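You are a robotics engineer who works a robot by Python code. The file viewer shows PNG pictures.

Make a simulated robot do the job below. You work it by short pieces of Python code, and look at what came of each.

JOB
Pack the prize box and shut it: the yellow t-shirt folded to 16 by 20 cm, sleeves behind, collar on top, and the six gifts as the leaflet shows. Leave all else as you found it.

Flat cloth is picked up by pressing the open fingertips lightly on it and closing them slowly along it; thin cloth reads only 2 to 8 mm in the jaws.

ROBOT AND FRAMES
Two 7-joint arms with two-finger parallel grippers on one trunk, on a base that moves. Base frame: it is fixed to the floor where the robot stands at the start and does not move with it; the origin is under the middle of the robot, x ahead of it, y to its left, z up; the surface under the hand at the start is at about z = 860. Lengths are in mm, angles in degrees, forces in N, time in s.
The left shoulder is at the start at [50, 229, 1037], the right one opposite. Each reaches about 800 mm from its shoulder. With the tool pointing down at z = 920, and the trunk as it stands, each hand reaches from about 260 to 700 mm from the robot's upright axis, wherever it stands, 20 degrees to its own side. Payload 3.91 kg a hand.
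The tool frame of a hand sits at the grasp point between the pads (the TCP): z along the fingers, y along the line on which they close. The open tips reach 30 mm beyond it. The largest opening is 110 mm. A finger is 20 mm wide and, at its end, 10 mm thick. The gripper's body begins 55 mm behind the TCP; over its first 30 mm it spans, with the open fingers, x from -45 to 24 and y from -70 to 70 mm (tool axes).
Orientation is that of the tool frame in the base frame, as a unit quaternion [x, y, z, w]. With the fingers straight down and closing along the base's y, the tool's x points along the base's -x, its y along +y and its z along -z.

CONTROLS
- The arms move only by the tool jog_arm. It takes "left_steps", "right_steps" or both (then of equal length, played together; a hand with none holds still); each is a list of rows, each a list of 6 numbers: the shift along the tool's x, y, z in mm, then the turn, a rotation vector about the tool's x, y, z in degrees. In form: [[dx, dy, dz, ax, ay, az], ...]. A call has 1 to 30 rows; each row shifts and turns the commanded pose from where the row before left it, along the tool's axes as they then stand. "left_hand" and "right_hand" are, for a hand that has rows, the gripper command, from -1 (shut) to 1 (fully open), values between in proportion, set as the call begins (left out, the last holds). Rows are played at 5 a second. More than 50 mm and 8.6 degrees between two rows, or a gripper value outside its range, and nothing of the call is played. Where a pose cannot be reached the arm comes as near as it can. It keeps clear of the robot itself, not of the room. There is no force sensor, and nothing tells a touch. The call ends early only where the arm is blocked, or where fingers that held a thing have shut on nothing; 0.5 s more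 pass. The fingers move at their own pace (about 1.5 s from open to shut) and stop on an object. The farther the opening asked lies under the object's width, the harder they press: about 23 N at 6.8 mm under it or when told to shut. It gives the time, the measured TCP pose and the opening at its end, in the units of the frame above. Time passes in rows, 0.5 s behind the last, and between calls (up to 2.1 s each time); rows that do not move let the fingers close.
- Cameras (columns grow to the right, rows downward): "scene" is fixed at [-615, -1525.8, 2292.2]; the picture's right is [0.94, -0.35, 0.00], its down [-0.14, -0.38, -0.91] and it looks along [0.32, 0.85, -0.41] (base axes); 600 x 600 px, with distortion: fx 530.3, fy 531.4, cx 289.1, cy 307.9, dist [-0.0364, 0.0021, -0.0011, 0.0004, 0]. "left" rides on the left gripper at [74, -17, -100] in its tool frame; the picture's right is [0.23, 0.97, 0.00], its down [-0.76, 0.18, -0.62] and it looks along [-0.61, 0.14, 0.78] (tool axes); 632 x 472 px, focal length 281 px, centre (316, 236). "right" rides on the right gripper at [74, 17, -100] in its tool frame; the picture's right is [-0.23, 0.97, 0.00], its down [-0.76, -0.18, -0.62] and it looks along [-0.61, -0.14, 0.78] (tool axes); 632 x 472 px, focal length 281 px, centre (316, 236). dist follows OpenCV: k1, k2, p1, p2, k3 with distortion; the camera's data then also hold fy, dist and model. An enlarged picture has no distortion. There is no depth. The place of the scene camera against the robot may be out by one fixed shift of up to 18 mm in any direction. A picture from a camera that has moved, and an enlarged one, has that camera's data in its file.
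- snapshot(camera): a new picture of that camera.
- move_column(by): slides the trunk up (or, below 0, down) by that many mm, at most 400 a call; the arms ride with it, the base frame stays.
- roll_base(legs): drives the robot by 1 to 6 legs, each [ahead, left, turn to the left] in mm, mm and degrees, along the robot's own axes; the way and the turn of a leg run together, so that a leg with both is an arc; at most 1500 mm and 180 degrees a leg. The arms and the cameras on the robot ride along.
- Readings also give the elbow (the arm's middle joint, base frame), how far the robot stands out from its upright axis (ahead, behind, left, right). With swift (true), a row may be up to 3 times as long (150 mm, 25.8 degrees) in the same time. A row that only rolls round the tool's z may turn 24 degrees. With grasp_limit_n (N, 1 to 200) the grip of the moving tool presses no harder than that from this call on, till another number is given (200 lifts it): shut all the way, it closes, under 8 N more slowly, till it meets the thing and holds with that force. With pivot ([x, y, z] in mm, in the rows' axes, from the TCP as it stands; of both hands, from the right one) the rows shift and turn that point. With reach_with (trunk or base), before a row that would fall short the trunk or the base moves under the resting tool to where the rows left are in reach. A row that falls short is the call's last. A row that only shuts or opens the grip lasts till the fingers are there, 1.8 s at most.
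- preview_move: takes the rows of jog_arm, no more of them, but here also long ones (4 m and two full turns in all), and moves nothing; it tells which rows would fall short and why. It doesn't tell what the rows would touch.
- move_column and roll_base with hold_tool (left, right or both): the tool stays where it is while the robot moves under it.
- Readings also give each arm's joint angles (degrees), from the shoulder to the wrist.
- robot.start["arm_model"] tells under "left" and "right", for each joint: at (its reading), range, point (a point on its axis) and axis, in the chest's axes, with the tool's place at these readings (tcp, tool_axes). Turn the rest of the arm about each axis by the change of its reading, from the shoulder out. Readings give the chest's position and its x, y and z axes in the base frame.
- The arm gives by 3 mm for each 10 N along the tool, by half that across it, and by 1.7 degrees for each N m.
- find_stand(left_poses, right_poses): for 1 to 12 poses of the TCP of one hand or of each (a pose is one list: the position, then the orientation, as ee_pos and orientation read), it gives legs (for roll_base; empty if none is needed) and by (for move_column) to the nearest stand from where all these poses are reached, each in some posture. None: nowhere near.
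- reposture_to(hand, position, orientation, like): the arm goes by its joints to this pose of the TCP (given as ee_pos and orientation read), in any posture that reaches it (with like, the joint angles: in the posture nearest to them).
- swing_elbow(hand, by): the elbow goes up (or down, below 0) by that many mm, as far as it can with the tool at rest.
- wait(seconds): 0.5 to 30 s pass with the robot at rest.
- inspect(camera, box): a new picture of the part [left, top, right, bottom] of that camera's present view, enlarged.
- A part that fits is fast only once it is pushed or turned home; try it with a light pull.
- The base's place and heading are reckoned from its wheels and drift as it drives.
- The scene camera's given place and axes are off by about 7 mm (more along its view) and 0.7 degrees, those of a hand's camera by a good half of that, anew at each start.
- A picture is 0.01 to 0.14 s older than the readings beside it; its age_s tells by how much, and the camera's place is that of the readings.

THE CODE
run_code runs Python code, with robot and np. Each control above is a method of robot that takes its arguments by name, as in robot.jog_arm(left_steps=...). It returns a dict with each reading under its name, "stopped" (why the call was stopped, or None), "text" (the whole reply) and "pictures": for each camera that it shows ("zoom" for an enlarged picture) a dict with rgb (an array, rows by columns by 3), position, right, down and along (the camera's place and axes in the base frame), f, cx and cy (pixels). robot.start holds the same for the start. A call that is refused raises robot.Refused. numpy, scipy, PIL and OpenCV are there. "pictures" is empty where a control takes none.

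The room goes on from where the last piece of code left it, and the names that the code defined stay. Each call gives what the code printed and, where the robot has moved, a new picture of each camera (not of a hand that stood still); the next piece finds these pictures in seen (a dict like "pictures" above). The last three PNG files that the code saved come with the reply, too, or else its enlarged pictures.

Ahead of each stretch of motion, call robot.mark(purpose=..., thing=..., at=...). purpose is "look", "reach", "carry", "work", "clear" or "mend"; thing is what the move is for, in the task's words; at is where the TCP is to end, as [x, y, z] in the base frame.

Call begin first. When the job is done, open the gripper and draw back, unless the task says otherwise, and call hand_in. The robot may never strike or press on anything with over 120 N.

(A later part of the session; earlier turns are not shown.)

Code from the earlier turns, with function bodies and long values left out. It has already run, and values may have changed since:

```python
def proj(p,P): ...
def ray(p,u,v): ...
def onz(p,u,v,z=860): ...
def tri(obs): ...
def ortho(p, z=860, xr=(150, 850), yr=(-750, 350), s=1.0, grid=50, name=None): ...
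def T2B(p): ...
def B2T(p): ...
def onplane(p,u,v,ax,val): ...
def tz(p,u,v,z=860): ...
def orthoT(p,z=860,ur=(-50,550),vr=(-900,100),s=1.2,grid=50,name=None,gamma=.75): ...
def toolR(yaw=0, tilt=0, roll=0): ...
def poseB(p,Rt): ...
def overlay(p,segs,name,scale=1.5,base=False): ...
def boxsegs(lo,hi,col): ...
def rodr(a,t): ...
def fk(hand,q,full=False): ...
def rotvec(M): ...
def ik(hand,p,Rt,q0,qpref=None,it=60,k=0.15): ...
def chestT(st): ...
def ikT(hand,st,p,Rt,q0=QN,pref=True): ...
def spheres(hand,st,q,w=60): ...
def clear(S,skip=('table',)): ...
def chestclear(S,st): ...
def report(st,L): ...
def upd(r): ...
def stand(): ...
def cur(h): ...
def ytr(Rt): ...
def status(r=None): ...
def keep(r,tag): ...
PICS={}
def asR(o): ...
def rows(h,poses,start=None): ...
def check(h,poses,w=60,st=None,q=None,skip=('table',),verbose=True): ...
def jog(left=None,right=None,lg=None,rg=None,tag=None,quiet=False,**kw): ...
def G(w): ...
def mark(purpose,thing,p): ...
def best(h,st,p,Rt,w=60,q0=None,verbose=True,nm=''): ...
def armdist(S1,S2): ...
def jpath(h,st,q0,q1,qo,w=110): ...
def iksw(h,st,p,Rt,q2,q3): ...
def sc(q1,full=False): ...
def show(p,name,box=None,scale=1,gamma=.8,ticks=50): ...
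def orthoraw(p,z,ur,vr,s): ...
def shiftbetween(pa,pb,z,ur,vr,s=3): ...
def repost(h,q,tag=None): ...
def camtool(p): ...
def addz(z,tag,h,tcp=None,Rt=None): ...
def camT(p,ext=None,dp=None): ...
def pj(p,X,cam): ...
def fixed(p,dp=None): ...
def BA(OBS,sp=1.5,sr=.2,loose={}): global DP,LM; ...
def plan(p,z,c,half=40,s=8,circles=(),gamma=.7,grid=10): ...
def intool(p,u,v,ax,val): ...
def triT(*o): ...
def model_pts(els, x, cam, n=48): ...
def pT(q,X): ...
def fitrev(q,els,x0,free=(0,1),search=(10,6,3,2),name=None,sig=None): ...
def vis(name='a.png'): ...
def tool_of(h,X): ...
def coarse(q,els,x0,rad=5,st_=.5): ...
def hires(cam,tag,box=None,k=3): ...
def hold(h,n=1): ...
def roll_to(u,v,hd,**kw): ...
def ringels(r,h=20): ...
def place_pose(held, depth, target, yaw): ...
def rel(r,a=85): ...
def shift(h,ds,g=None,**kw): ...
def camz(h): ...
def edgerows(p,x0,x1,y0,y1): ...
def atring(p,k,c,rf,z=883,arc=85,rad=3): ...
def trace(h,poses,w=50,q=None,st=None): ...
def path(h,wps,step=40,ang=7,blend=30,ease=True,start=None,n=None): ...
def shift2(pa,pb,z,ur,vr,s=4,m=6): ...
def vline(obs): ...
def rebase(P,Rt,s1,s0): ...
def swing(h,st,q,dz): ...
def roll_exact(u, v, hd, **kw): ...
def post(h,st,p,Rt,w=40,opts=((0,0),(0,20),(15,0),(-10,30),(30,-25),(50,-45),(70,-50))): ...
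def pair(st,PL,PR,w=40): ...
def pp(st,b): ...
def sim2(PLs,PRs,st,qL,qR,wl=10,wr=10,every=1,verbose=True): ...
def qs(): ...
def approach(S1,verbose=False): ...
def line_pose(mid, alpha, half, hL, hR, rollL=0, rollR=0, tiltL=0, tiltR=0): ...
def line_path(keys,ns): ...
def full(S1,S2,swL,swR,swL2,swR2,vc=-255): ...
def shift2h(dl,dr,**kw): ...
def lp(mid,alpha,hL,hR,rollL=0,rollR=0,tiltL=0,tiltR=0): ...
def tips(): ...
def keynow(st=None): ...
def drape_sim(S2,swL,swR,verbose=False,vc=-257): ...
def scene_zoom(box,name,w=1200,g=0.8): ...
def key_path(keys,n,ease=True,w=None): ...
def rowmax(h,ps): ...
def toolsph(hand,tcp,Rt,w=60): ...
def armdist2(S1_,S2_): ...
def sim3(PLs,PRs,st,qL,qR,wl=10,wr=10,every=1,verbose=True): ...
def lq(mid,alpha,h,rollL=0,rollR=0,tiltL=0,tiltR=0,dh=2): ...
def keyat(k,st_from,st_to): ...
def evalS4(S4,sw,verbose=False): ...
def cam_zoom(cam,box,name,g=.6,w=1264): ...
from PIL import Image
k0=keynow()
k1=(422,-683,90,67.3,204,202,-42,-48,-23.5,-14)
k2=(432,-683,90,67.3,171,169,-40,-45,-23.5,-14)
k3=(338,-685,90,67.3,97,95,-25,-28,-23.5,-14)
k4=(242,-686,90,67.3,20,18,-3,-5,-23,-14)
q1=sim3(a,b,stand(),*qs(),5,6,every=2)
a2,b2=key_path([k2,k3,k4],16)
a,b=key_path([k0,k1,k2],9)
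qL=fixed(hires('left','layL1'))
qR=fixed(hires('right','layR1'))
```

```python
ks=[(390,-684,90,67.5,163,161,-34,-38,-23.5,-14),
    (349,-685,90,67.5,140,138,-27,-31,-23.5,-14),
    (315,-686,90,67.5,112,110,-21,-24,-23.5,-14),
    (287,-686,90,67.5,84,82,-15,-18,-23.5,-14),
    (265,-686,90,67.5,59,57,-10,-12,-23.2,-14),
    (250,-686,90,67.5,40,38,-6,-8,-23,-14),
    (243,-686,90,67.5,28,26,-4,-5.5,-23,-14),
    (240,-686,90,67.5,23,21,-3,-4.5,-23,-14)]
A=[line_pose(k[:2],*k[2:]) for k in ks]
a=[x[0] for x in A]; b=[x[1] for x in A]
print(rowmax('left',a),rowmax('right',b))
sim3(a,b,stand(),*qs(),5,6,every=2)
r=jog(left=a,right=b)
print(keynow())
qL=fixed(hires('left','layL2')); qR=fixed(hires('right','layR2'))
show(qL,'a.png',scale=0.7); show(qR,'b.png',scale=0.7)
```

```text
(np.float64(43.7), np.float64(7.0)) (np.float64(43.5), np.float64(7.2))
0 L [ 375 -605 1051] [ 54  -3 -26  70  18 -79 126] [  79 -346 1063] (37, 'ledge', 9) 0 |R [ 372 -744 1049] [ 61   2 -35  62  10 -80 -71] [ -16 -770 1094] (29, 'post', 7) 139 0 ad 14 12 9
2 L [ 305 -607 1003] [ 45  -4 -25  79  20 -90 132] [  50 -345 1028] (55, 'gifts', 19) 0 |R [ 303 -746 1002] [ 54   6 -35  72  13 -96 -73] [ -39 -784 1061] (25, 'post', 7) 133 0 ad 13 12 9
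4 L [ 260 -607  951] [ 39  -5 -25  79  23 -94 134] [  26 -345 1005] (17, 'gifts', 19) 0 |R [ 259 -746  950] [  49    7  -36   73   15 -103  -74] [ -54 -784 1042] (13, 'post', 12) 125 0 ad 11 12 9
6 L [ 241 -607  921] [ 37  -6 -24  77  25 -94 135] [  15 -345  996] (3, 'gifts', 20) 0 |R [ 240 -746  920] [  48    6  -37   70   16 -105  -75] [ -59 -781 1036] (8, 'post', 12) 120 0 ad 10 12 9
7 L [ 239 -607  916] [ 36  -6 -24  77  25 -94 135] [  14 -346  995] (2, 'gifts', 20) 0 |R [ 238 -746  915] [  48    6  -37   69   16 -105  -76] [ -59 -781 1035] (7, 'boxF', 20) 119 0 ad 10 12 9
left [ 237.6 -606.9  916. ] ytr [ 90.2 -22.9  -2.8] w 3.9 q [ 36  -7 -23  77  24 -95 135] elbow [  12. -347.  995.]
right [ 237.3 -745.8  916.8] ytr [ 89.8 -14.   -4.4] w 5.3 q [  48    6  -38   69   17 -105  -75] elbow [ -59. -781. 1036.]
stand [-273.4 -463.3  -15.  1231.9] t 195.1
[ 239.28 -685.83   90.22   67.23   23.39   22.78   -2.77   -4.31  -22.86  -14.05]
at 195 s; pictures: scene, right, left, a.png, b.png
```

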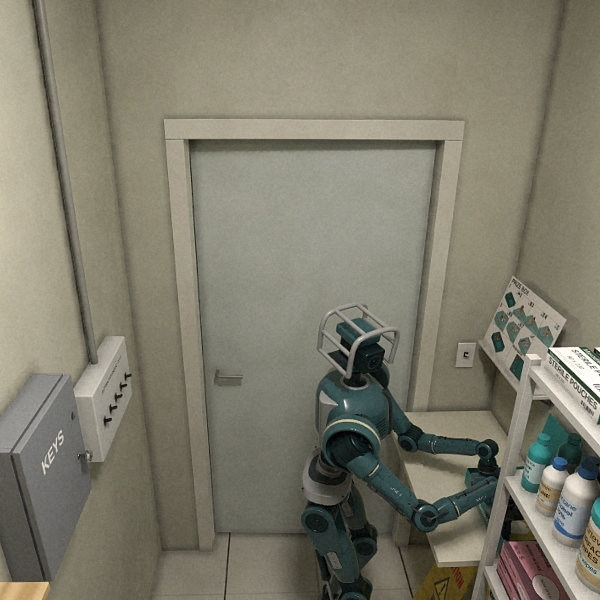

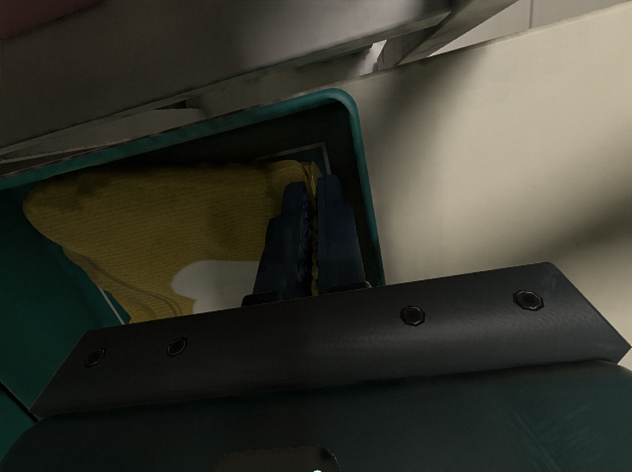

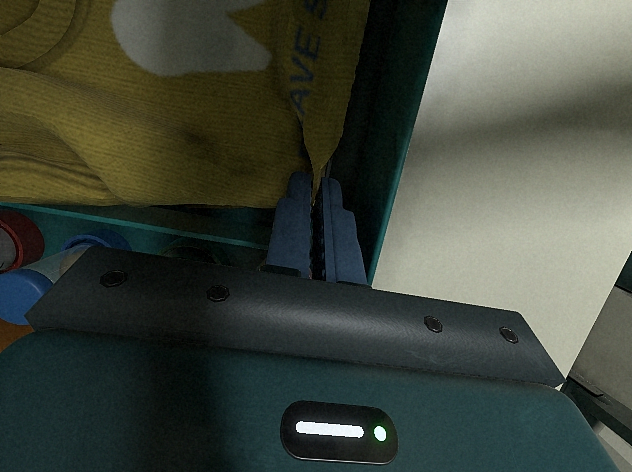

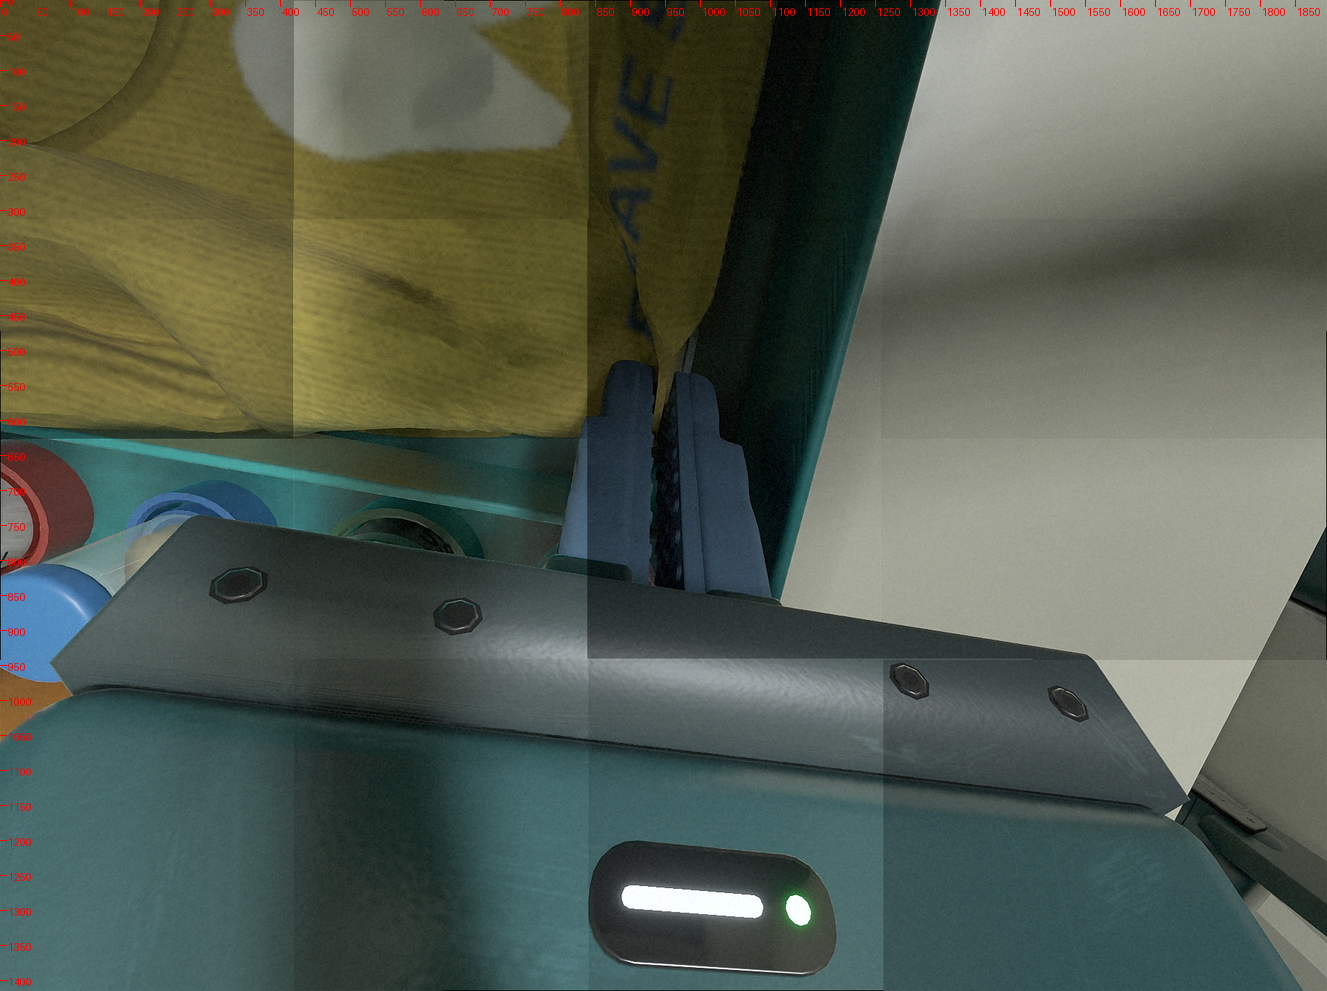

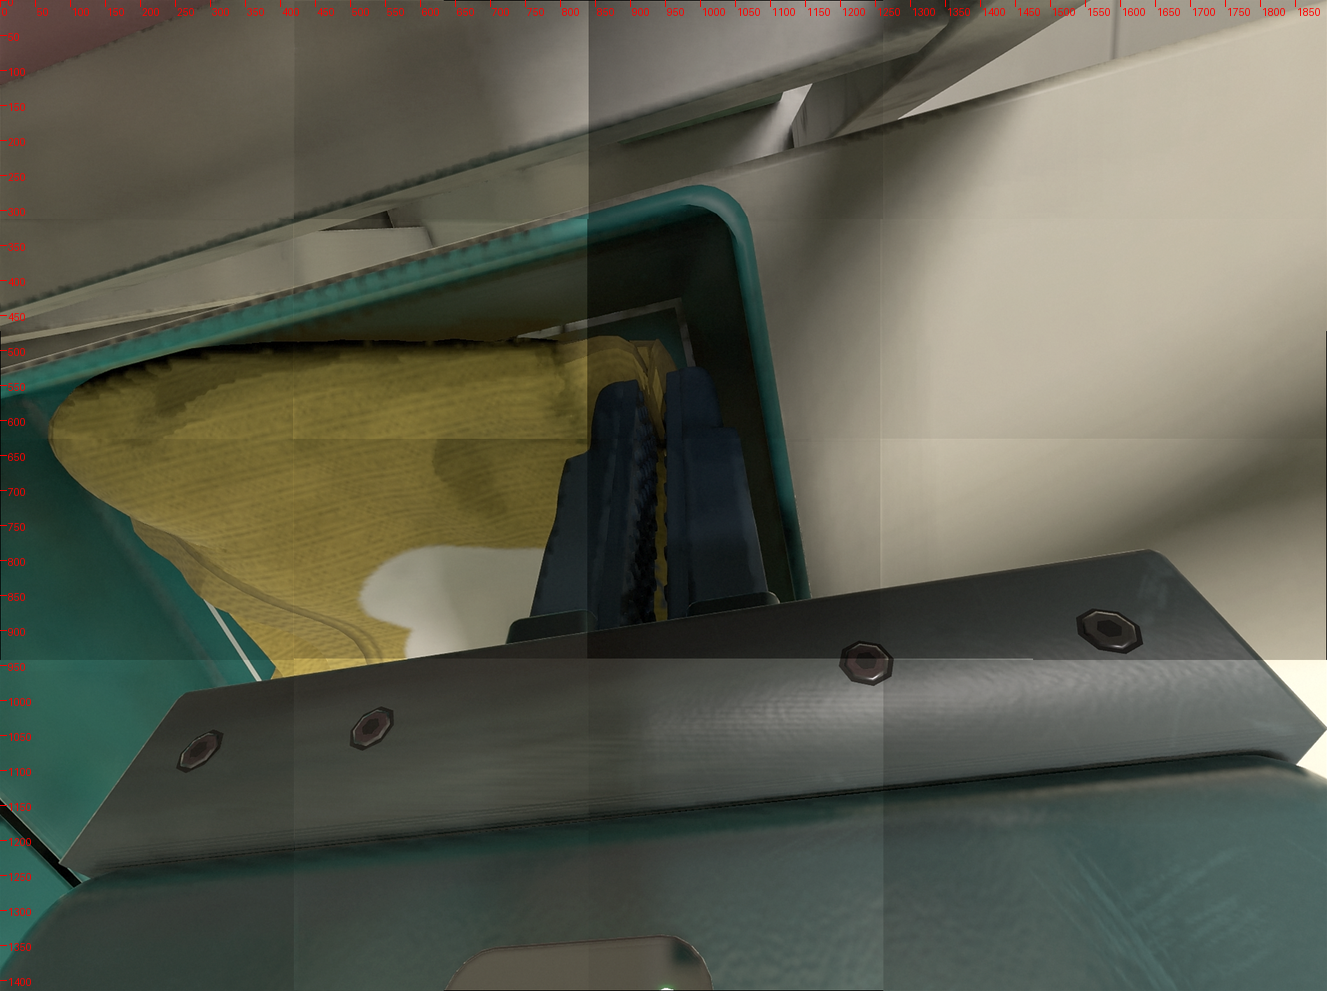

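```python
orthoT(qL,880,(190,470),(-810,-560),3.5,20,'a.png',gamma=0.6)
orthoT(qR,880,(190,470),(-810,-560),3.5,20,'b.png',gamma=0.6)
for px in [(70,620),(130,540),(400,485),(880,480),(200,770),(390,950)]:
    print('R',px,[onplane(qR,*px,2,z).round().astype(int).tolist() for z in (910,895,880,868)])
```

```text
R (70, 620) [[383, -779, 910], [406, -778, 895], [429, -776, 880], [447, -775, 868]]
R (130, 540) [[362, -789, 910], [382, -789, 895], [401, -789, 880], [417, -788, 868]]
R (400, 485) [[311, -788, 910], [324, -787, 895], [337, -787, 880], [347, -787, 868]]
R (880, 480) [[240, -775, 910], [244, -773, 895], [247, -770, 880], [250, -768, 868]]
R (200, 770) [[378, -749, 910], [400, -743, 895], [421, -737, 880], [439, -733, 868]]
R (390, 950) [[362, -704, 910], [382, -693, 895], [401, -681, 880], [417, -672, 868]]
at 195 s; pictures: a.png, b.png
```

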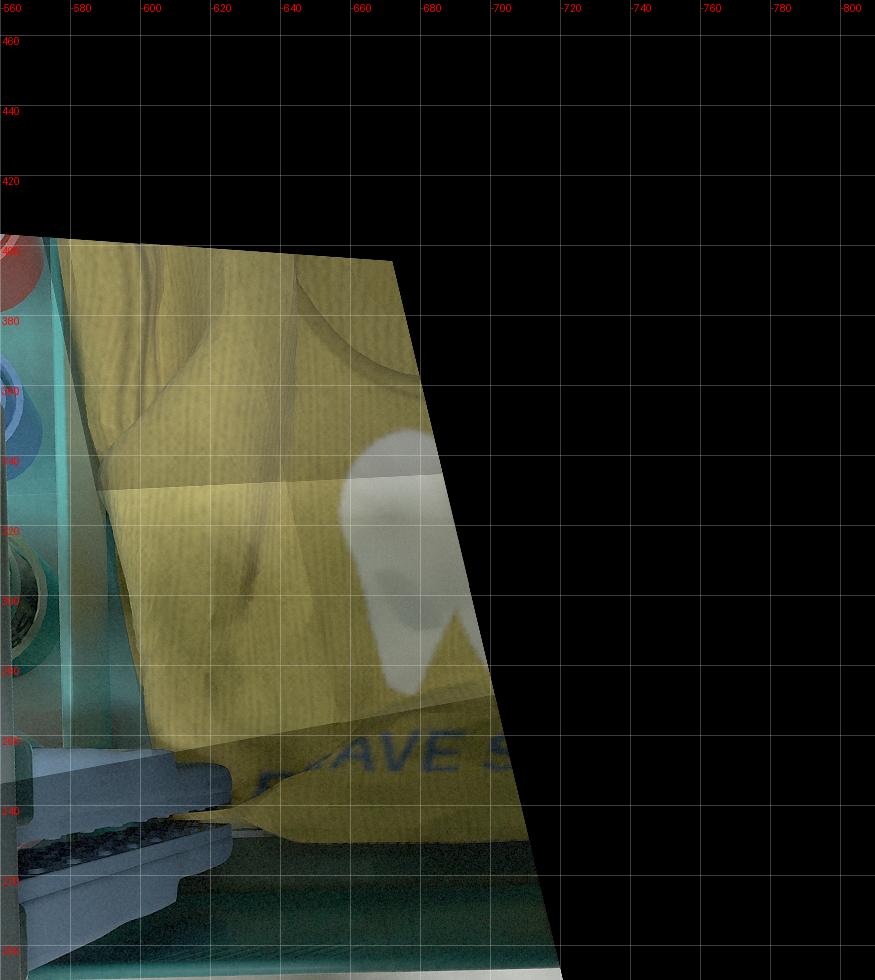

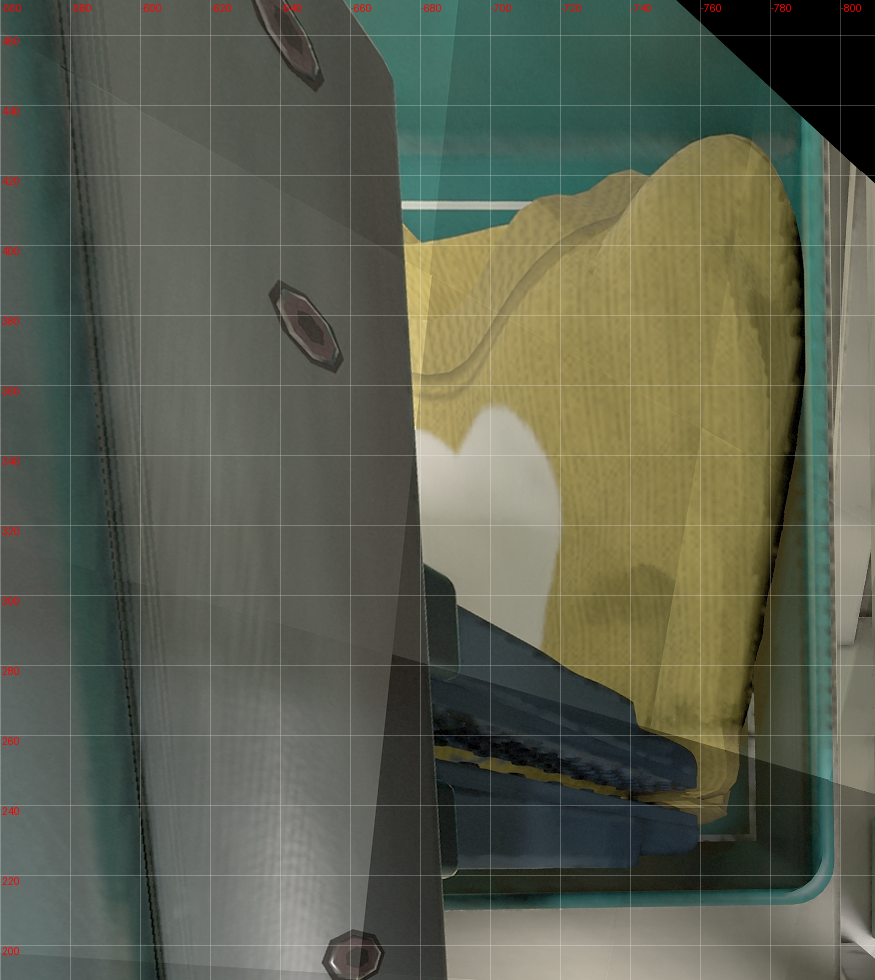

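```python
mark('clear','yellow t-shirt',[300,-746,1060])
k0=keynow()
ks=[(241,-686,90,67.3,22,21,-3,-4.5,-23,-14),(245,-686,90,67.3,22,21,-3,-4.5,-23,-14),(248,-686,90,67.3,22,21,-3,-4.5,-23,-14),(249,-686,90,67.3,25,24,-3,-4.5,-23,-14)]
A=[line_pose(k[:2],*k[2:]) for k in ks]
a=[x[0] for x in A]; b=[x[1] for x in A]
kk=[ks[-1],(250,-686,90,67.3,70,68,-4,-7,-23,-14),(296,-682,90,70,165,160,-14,-22,-20,-12)]
a2,b2=key_path(kk,8)
sim3(a+a2,b+b2,stand(),*qs(),22,22,every=2)
r=jog(left=a+a2,right=b+b2,lg=G(22),rg=G(22))
print(keynow())
qL=fixed(hires('left','layL3')); qR=fixed(hires('right','layR3'))
show(qL,'a.png',scale=0.7); show(qR,'b.png',scale=0.7)
```

```text
0 L [ 240 -607  915] [ 36  -6 -23  76  25 -94 134] [  13 -347  995] (1, 'boxF', 20) 0 |R [ 239 -746  915] [  48    6  -38   69   17 -105  -75] [ -58 -781 1036] (0, 'boxF', 20) 120 0 ad 10 12 9
2 L [ 247 -607  915] [ 37  -7 -23  75  25 -94 133] [  17 -349  999] (2, 'gifts', 17) 0 |R [ 246 -746  915] [  49    6  -38   66   17 -104  -76] [ -53 -778 1041] (7, 'boxF', 20) 121 0 ad 10 12 9
4 L [ 248 -607  928] [ 38  -7 -23  76  25 -95 134] [  21 -350 1003] (7, 'gifts', 20) 0 |R [ 247 -746  929] [  50    6  -37   68   17 -105  -76] [ -51 -780 1044] (8, 'boxF', 20) 123 0 ad 10 12 9
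6 L [ 249 -607  973] [  41   -7  -22   79   25 -101  136] [  32 -356 1014] (22, 'boxF', 19) 0 |R [ 247 -746  972] [  51    7  -36   74   18 -110  -75] [ -47 -787 1052] (10, 'post', 12) 131 0 ad 11 12 9
8 L [ 266 -605 1022] [  47   -7  -22   80   24 -104  137] [  52 -361 1037] (70, 'boxF', 19) 0 |R [ 263 -746 1019] [  54    7  -34   77   18 -110  -75] [ -39 -791 1066] (11, 'post', 12) 139 0 ad 16 12 9
10 L [ 285 -602 1052] [  52   -7  -23   79   23 -104  136] [  66 -363 1056] (59, 'ledge', 9) 0 |R [ 281 -746 1047] [  56    7  -33   78   17 -106  -74] [ -33 -791 1075] (17, 'post', 12) 143 0 ad 21 12 9
11 L [ 289 -602 1057] [  53   -7  -23   78   23 -104  135] [  69 -363 1060] (57, 'ledge', 9) 0 |R [ 285 -746 1052] [  57    7  -33   78   17 -105  -74] [ -32 -791 1077] (19, 'post', 12) 144 0 ad 22 12 9
left [ 289.6 -601.6 1057.9] ytr [ 89.8 -20.2 -13.8] w 22.1 q [  53   -7  -23   78   23 -104  135] elbow [  69. -364. 1061.]
right [ 285.3 -746.1 1051.5] ytr [ 90.3 -11.9 -21.9] w 22.3 q [  57    7  -33   78   18 -105  -74] elbow [ -33. -792. 1077.]
stand [-273.4 -463.4  -15.  1232.1] t 197.9
[ 296.25 -682.13   90.02   70.13  165.55  159.27  -13.68  -21.99  -20.24  -11.81]
at 198 s; pictures: scene, right, left, a.png, b.png
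```

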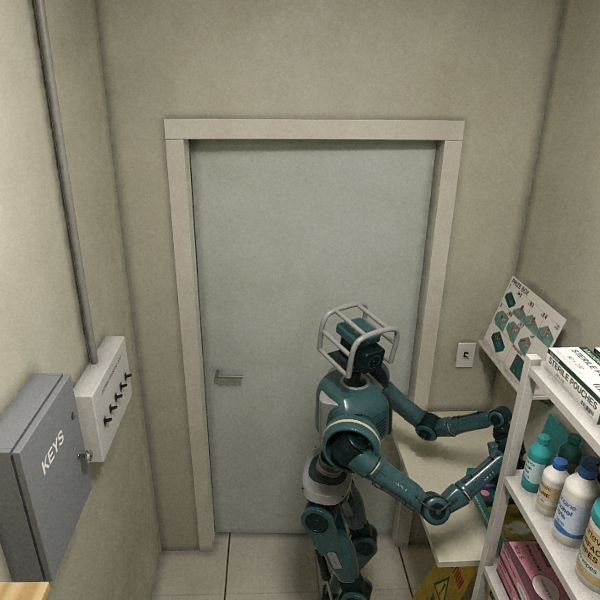

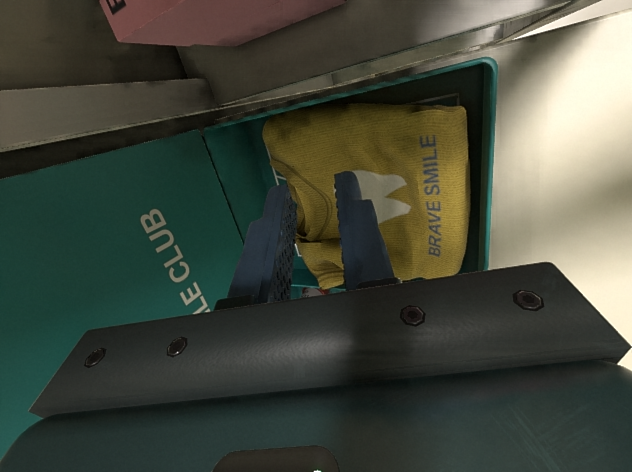

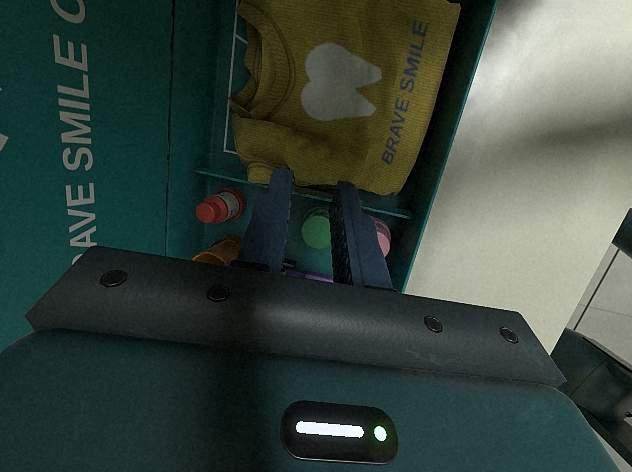

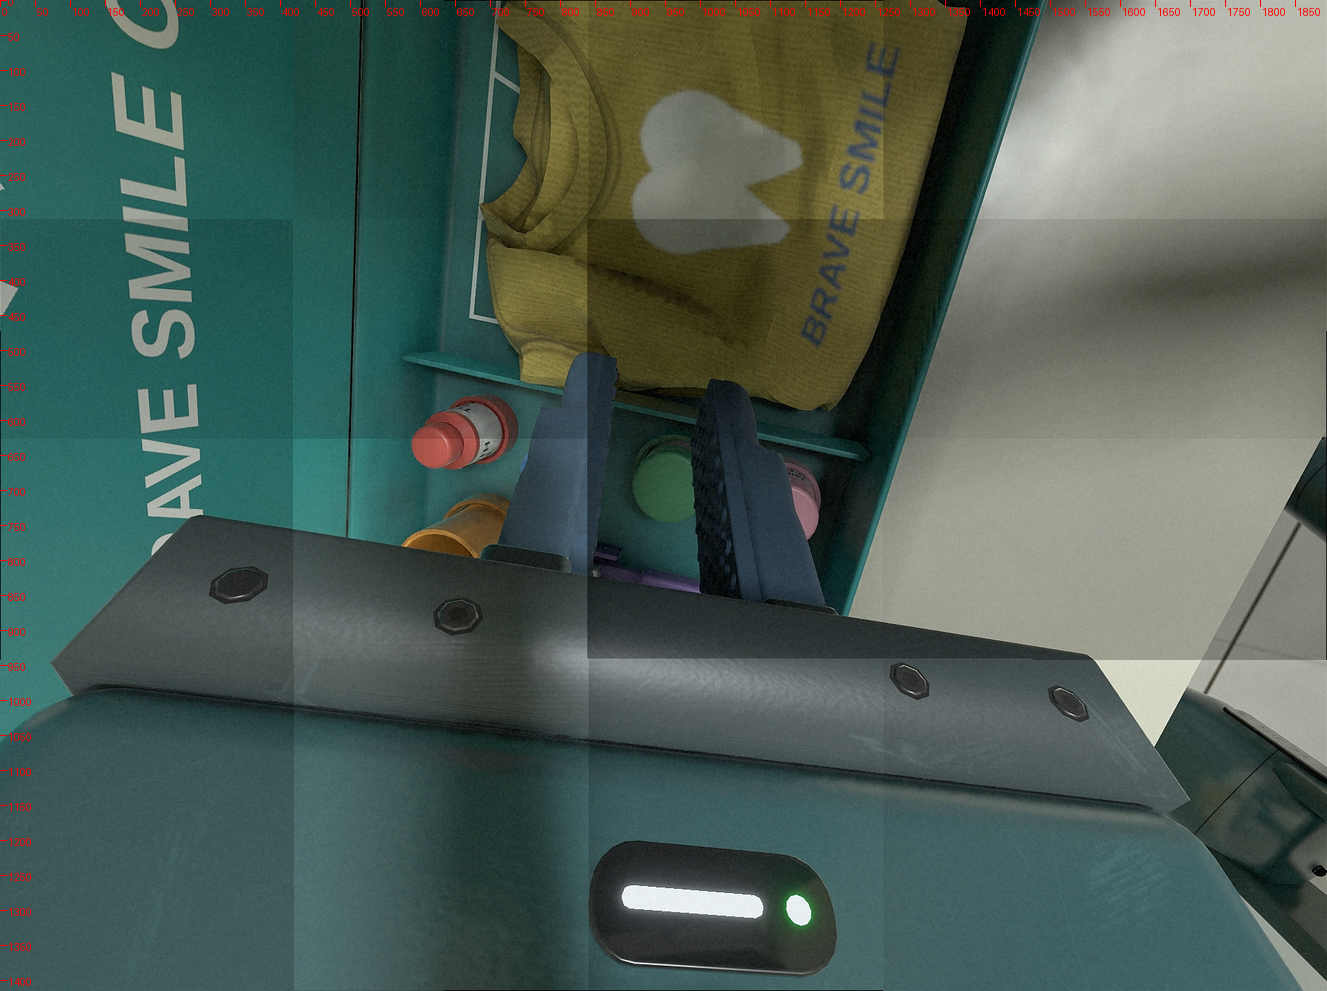

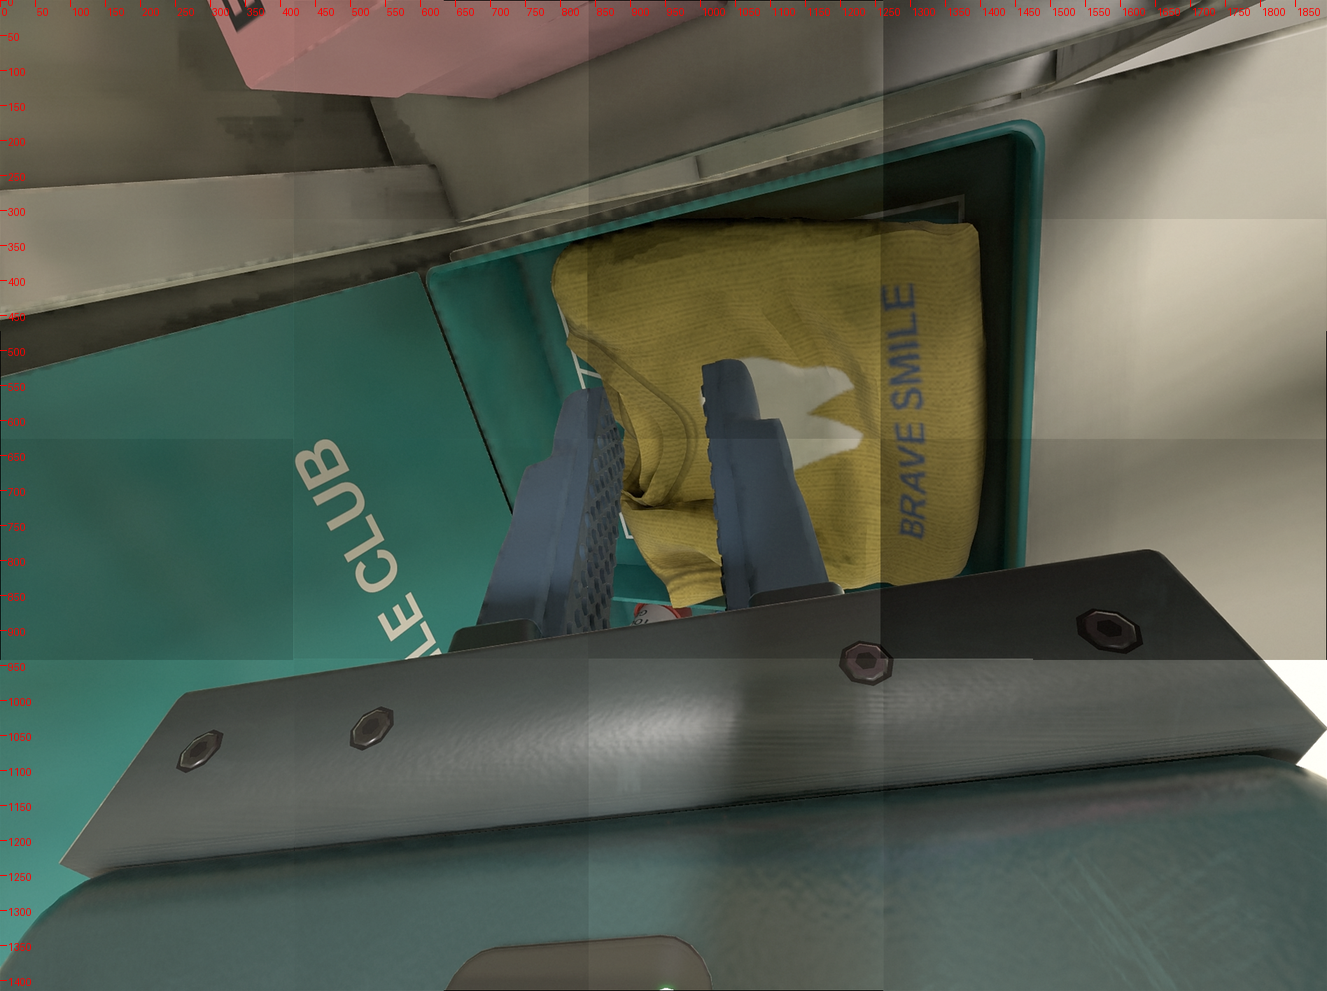

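```python
orthoT(qL,885,(200,470),(-810,-560),3.8,20,'a.png',gamma=0.6)
orthoT(qR,885,(200,470),(-810,-560),3.8,20,'b.png',gamma=0.6)
show(qL,'c.png',box=(620,200,1100,640),scale=2.8,gamma=0.6)
```

```text
at 198 s; pictures: a.png, b.png, c.png
```

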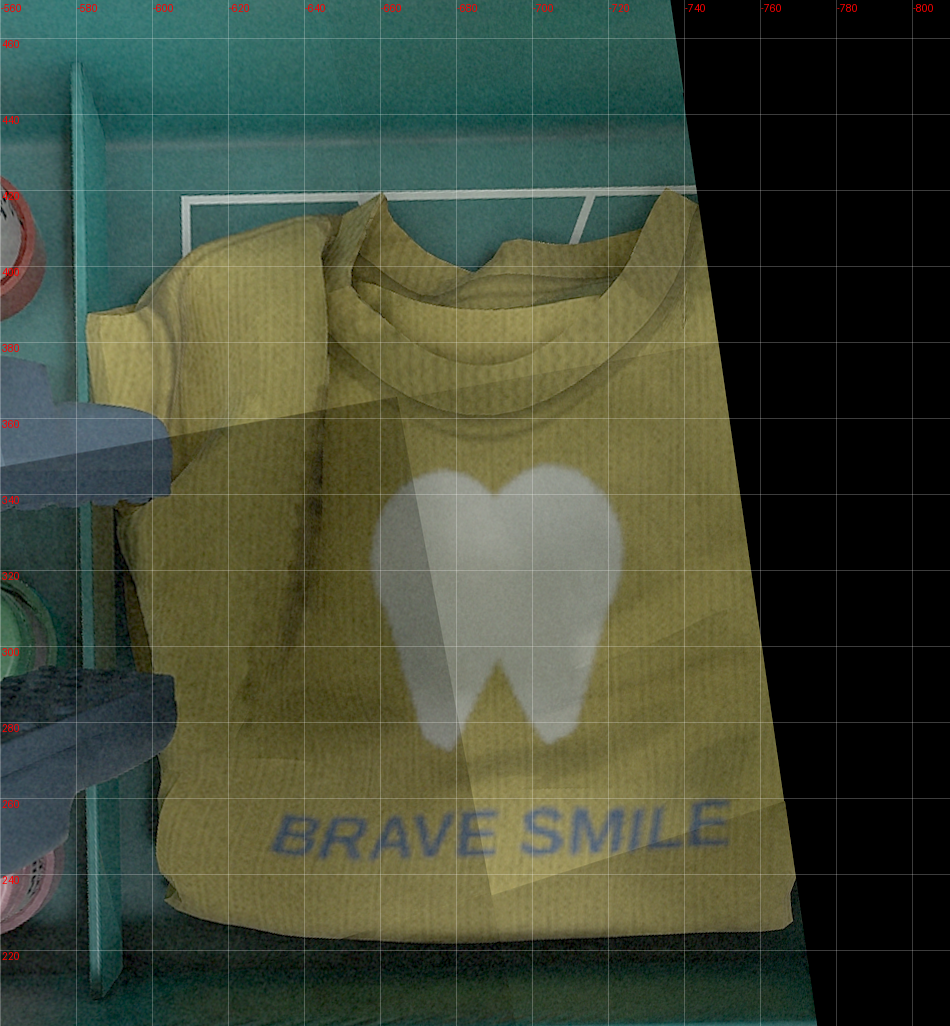

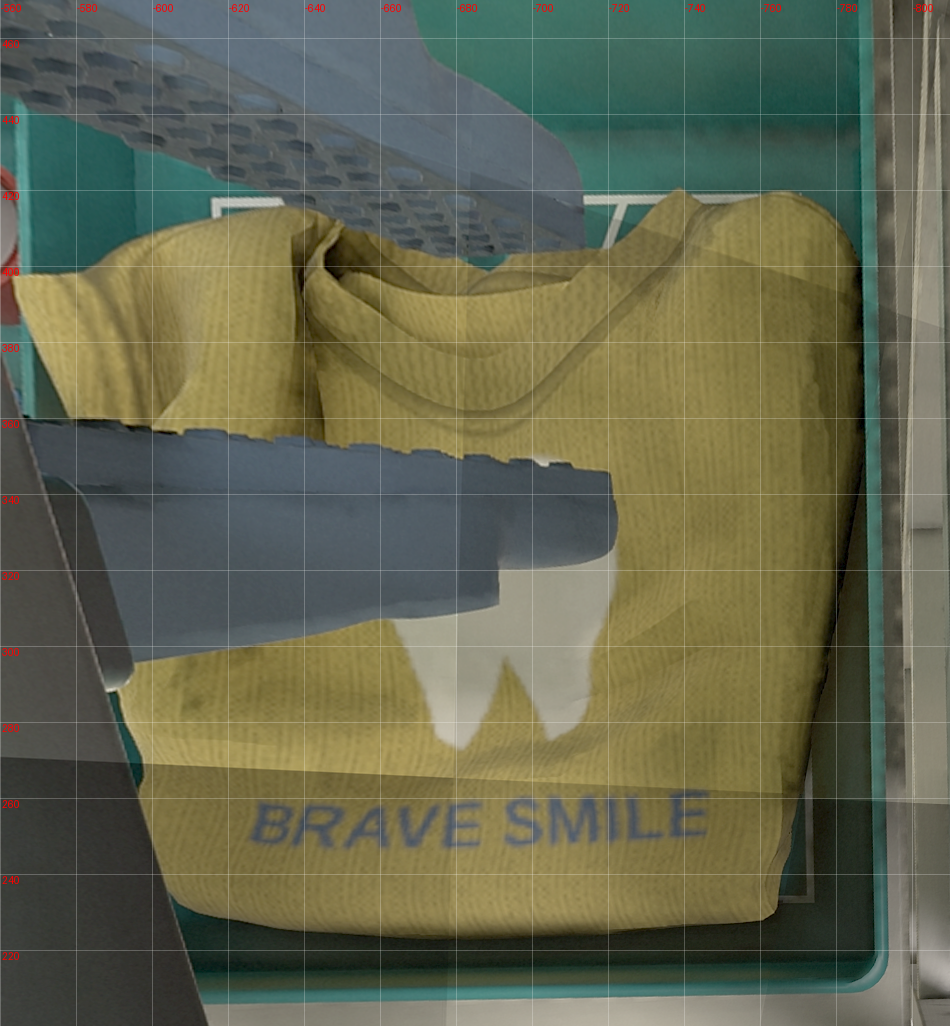

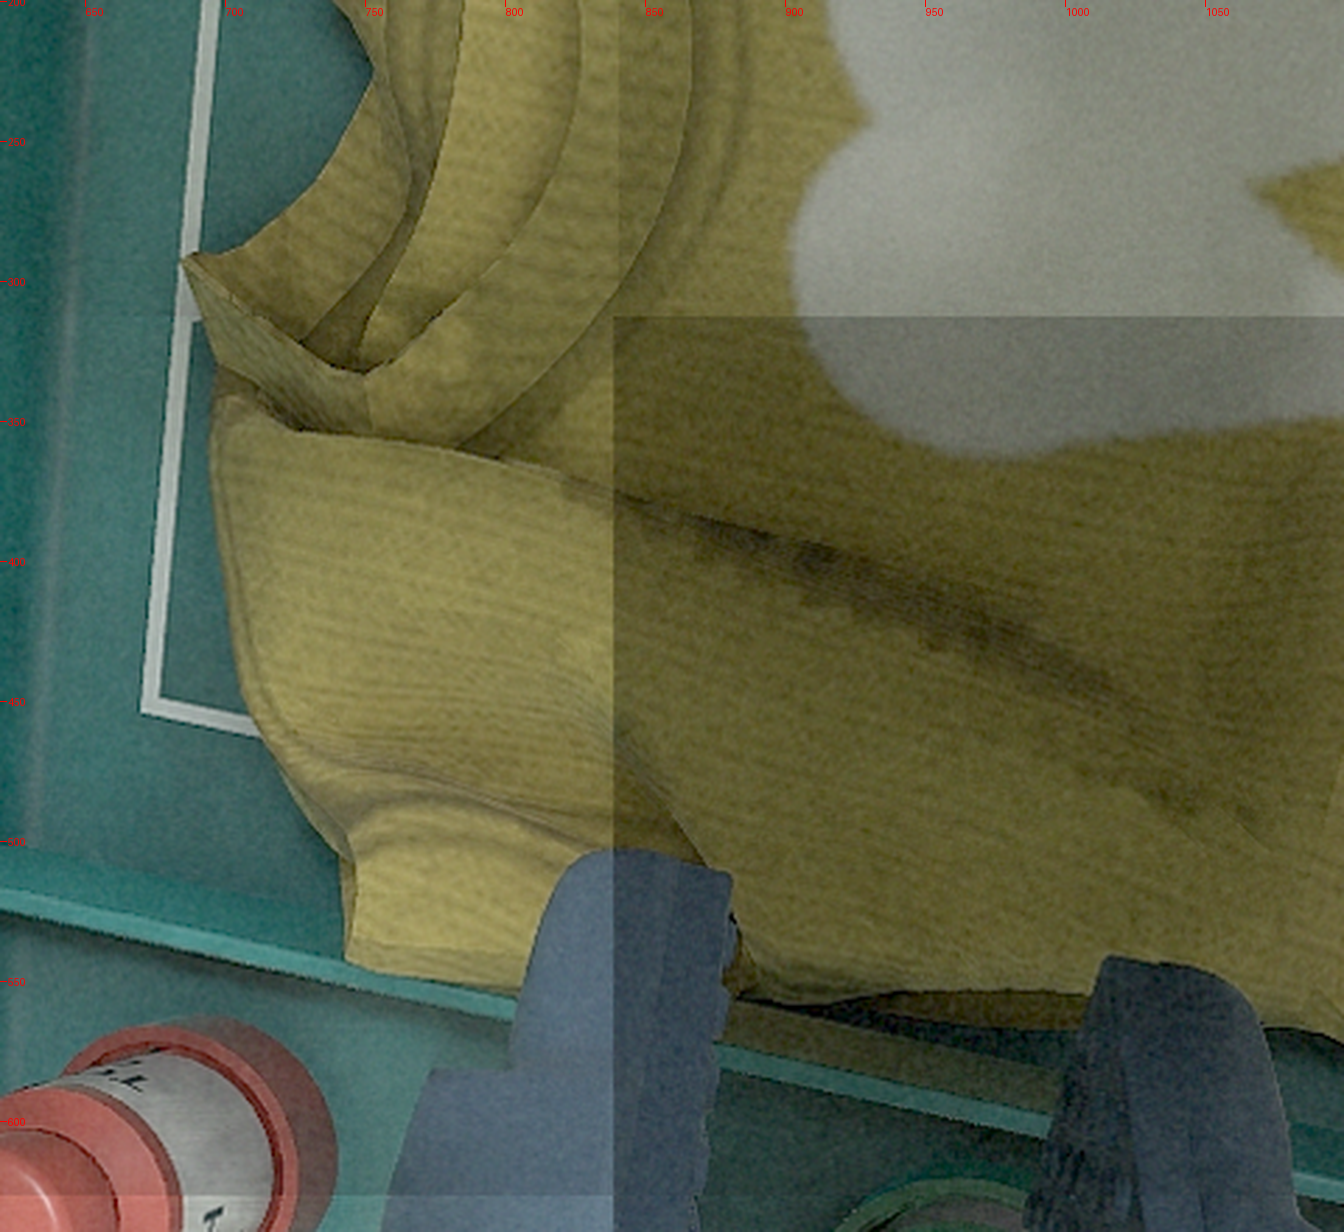

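```python
import os
print(list(PICS.keys()))
for n in ['pl3','pl4','pl5','pl10','pl17','pl18','pl19','pl20','pl21','pl22','pl23','q24','q25','q26','q27','q28','q29','q30','q31','q32','lb','rb','lc','rc','ld','rd','le','re_','lf','rf','lg_','rg_','lh','rh','li','ri','lj','rj','lk','rk','ll','rl','lm','rm','ln','rn','lo','ro','lp_','rp_','lq_','rq_','lr','rr','ls','rs','lt','rt']:
    v=globals()[n]
    if 'position' in v: print(n,B2T(v['position']).round(),v['rgb'].shape[:2])
```

```text
['s0_r', 's0_l', 'r1', 'sc1', 'l1', 'l2', 'r2', 'l3', 'f0', 'f1', 'f2', 'f3', 'zr', 'zb', 'zl', 'r3', 'r4', 'r5', 'r6', 'r7', 'r8', 'r9', 'r10', 'r11', 'r12', 'r13', 'l4', 'l5', 'l6', 'l7', 'l8', 'l9', 'l10', 'l11', 'l12', 'l13', 'l14', 'l15', 'l16', 'l17', 'l18', 'l19', 'l20', 'l21', 'l22', 'l23', 'q24', 'q25', 'q26', 'q27', 'q28', 'q29', 'q30', 'q31', 'q32', 'la', 'ra', 'lb', 'rb', 'lc', 'rc', 'ld', 'rd', 'le', 're', 'lf', 'rf', 'lg', 'rg', 'lh', 'rh', 'li', 'ri', 'lj', 'rj', 'lk', 'rk', 'll', 'rl', 'lm', 'rm', 'ln0', 'rn0', 'ln', 'rn', 'lo', 'ro', 'lp', 'rp', 'lq', 'rq', 'lr', 'rr', 'ls', 'rs', 'lt', 'rt', 'layL0', 'layR0', 'layL1', 'layR1', 'layL2', 'layR2', 'layL3', 'layR3']
pl3 [-112. -218. 1048.] (960, 1896)
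pl4 [   1. -227. 1048.] (780, 1296)
pl5 [ 198. -169. 1051.] (900, 1620)
pl10 [ 247. -555. 1002.] (900, 1380)
pl17 [ 126. -572. 1009.] (900, 1896)
pl18 [ 128. -572.  988.] (600, 990)
pl19 [ 305. -105. 1032.] (960, 1896)
pl20 [ 392.  -59. 1006.] (960, 1380)
pl21 [397. -59. 993.] (1120, 960)
pl22 [397. -59. 992.] (1120, 960)
pl23 [ 397.  -58. 1001.] (1120, 960)
q24 [ 403.  -59. 1003.] (1416, 1896)
q25 [405. -60. 996.] (1416, 1896)
q26 [405. -60. 994.] (1416, 1896)
q27 [ 376.  -77. 1023.] (1416, 1896)
q28 [ 193. -514. 1063.] (1416, 1896)
q29 [ 204. -514. 1020.] (1416, 1896)
q30 [ 202. -514. 1012.] (1416, 1896)
q31 [ 202. -514. 1015.] (1416, 1896)
q32 [ 195. -511. 1076.] (1416, 1896)
lb [ 301. -329. 1035.] (1416, 1896)
rb [  -7. -297. 1056.] (1416, 1896)
lc [ 338. -323. 1008.] (1416, 1896)
rc [  -3. -291. 1006.] (1416, 1896)
ld [ 336. -322.  993.] (1416, 1896)
rd [  -1. -290.  988.] (1416, 1896)
le [ 328. -321. 1035.] (1416, 1896)
re_ [ -10. -289. 1032.] (1416, 1896)
lf [ -22. -164. 1129.] (1416, 1896)
rf [ -50. -512. 1097.] (1416, 1896)
lg_ [ 169. -165. 1009.] (1416, 1896)
rg_ [ 143. -503. 1001.] (1416, 1896)
lh [ 207. -147. 1002.] (1416, 1896)
rh [ 176. -485.  994.] (1416, 1896)
li [ -23. -147. 1132.] (1416, 1896)
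ri [ -51. -495. 1098.] (1416, 1896)
lj [  90. -149. 1083.] (1416, 1896)
rj [  65. -494. 1057.] (1416, 1896)
lk [  94. -149. 1091.] (1416, 1896)
rk [  71. -494. 1075.] (1416, 1896)
ll [ 216. -140. 1002.] (1416, 1896)
rl [ 185. -479.  993.] (1416, 1896)
lm [ 239. -153. 1059.] (1416, 1896)
rm [ 203. -469. 1050.] (1416, 1896)
ln [ 170. -234. 1067.] (1416, 1896)
rn [   8. -234. 1044.] (1416, 1896)
lo [ 181. -247. 1010.] (1416, 1896)
ro [  16. -223.  986.] (1416, 1896)
lp_ [ 181. -247. 1010.] (1416, 1896)
rp_ [  16. -222.  986.] (1416, 1896)
lq_ [ 163. -308. 1186.] (1416, 1896)
rq_ [   7. -357. 1174.] (1416, 1896)
lr [ 152. -551. 1233.] (1416, 1896)
rr [ 102. -703. 1171.] (1416, 1896)
ls [ 314. -634. 1191.] (1416, 1896)
rs [ 290. -796. 1145.] (1416, 1896)
lt [ 272. -633. 1199.] (1416, 1896)
rt [ 247. -793. 1155.] (1416, 1896)
at 198 s; pictures: none, as the robot has not moved
```

```python
def ortho_img(p,z,ur,vr,s):
    orthoT(p,z,ur,vr,s,50,'tmp.png',gamma=0.7); im=Image.open('tmp.png').convert('RGB').copy(); os.remove('tmp.png'); return im
ims=[ortho_img(globals()[n],866,(-40,520),(-600,-40),1.15) for n in ['pl3','pl4','lf','rf','li','ri']]
W,H=ims[0].size
M=Image.new('RGB',(W*3,H*2))
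for i,im in enumerate(ims): M.paste(im,((i%3)*W,(i//3)*H))
M.save('a.png')
ims=[ortho_img(globals()[n],866,(-40,520),(-600,-40),1.15) for n in ['lm','rm','ln','rn','lj','rj']]
M=Image.new('RGB',(W*3,H*2))
for i,im in enumerate(ims): M.paste(im,((i%3)*W,(i//3)*H))
M.save('b.png')
orthoT(fixed(PICS['sc1']) if False else PICS['sc1'],862,(-40,520),(-620,-20),1.8,50,'c.png')
```

```text
at 198 s; pictures: a.png, b.png, c.png
```

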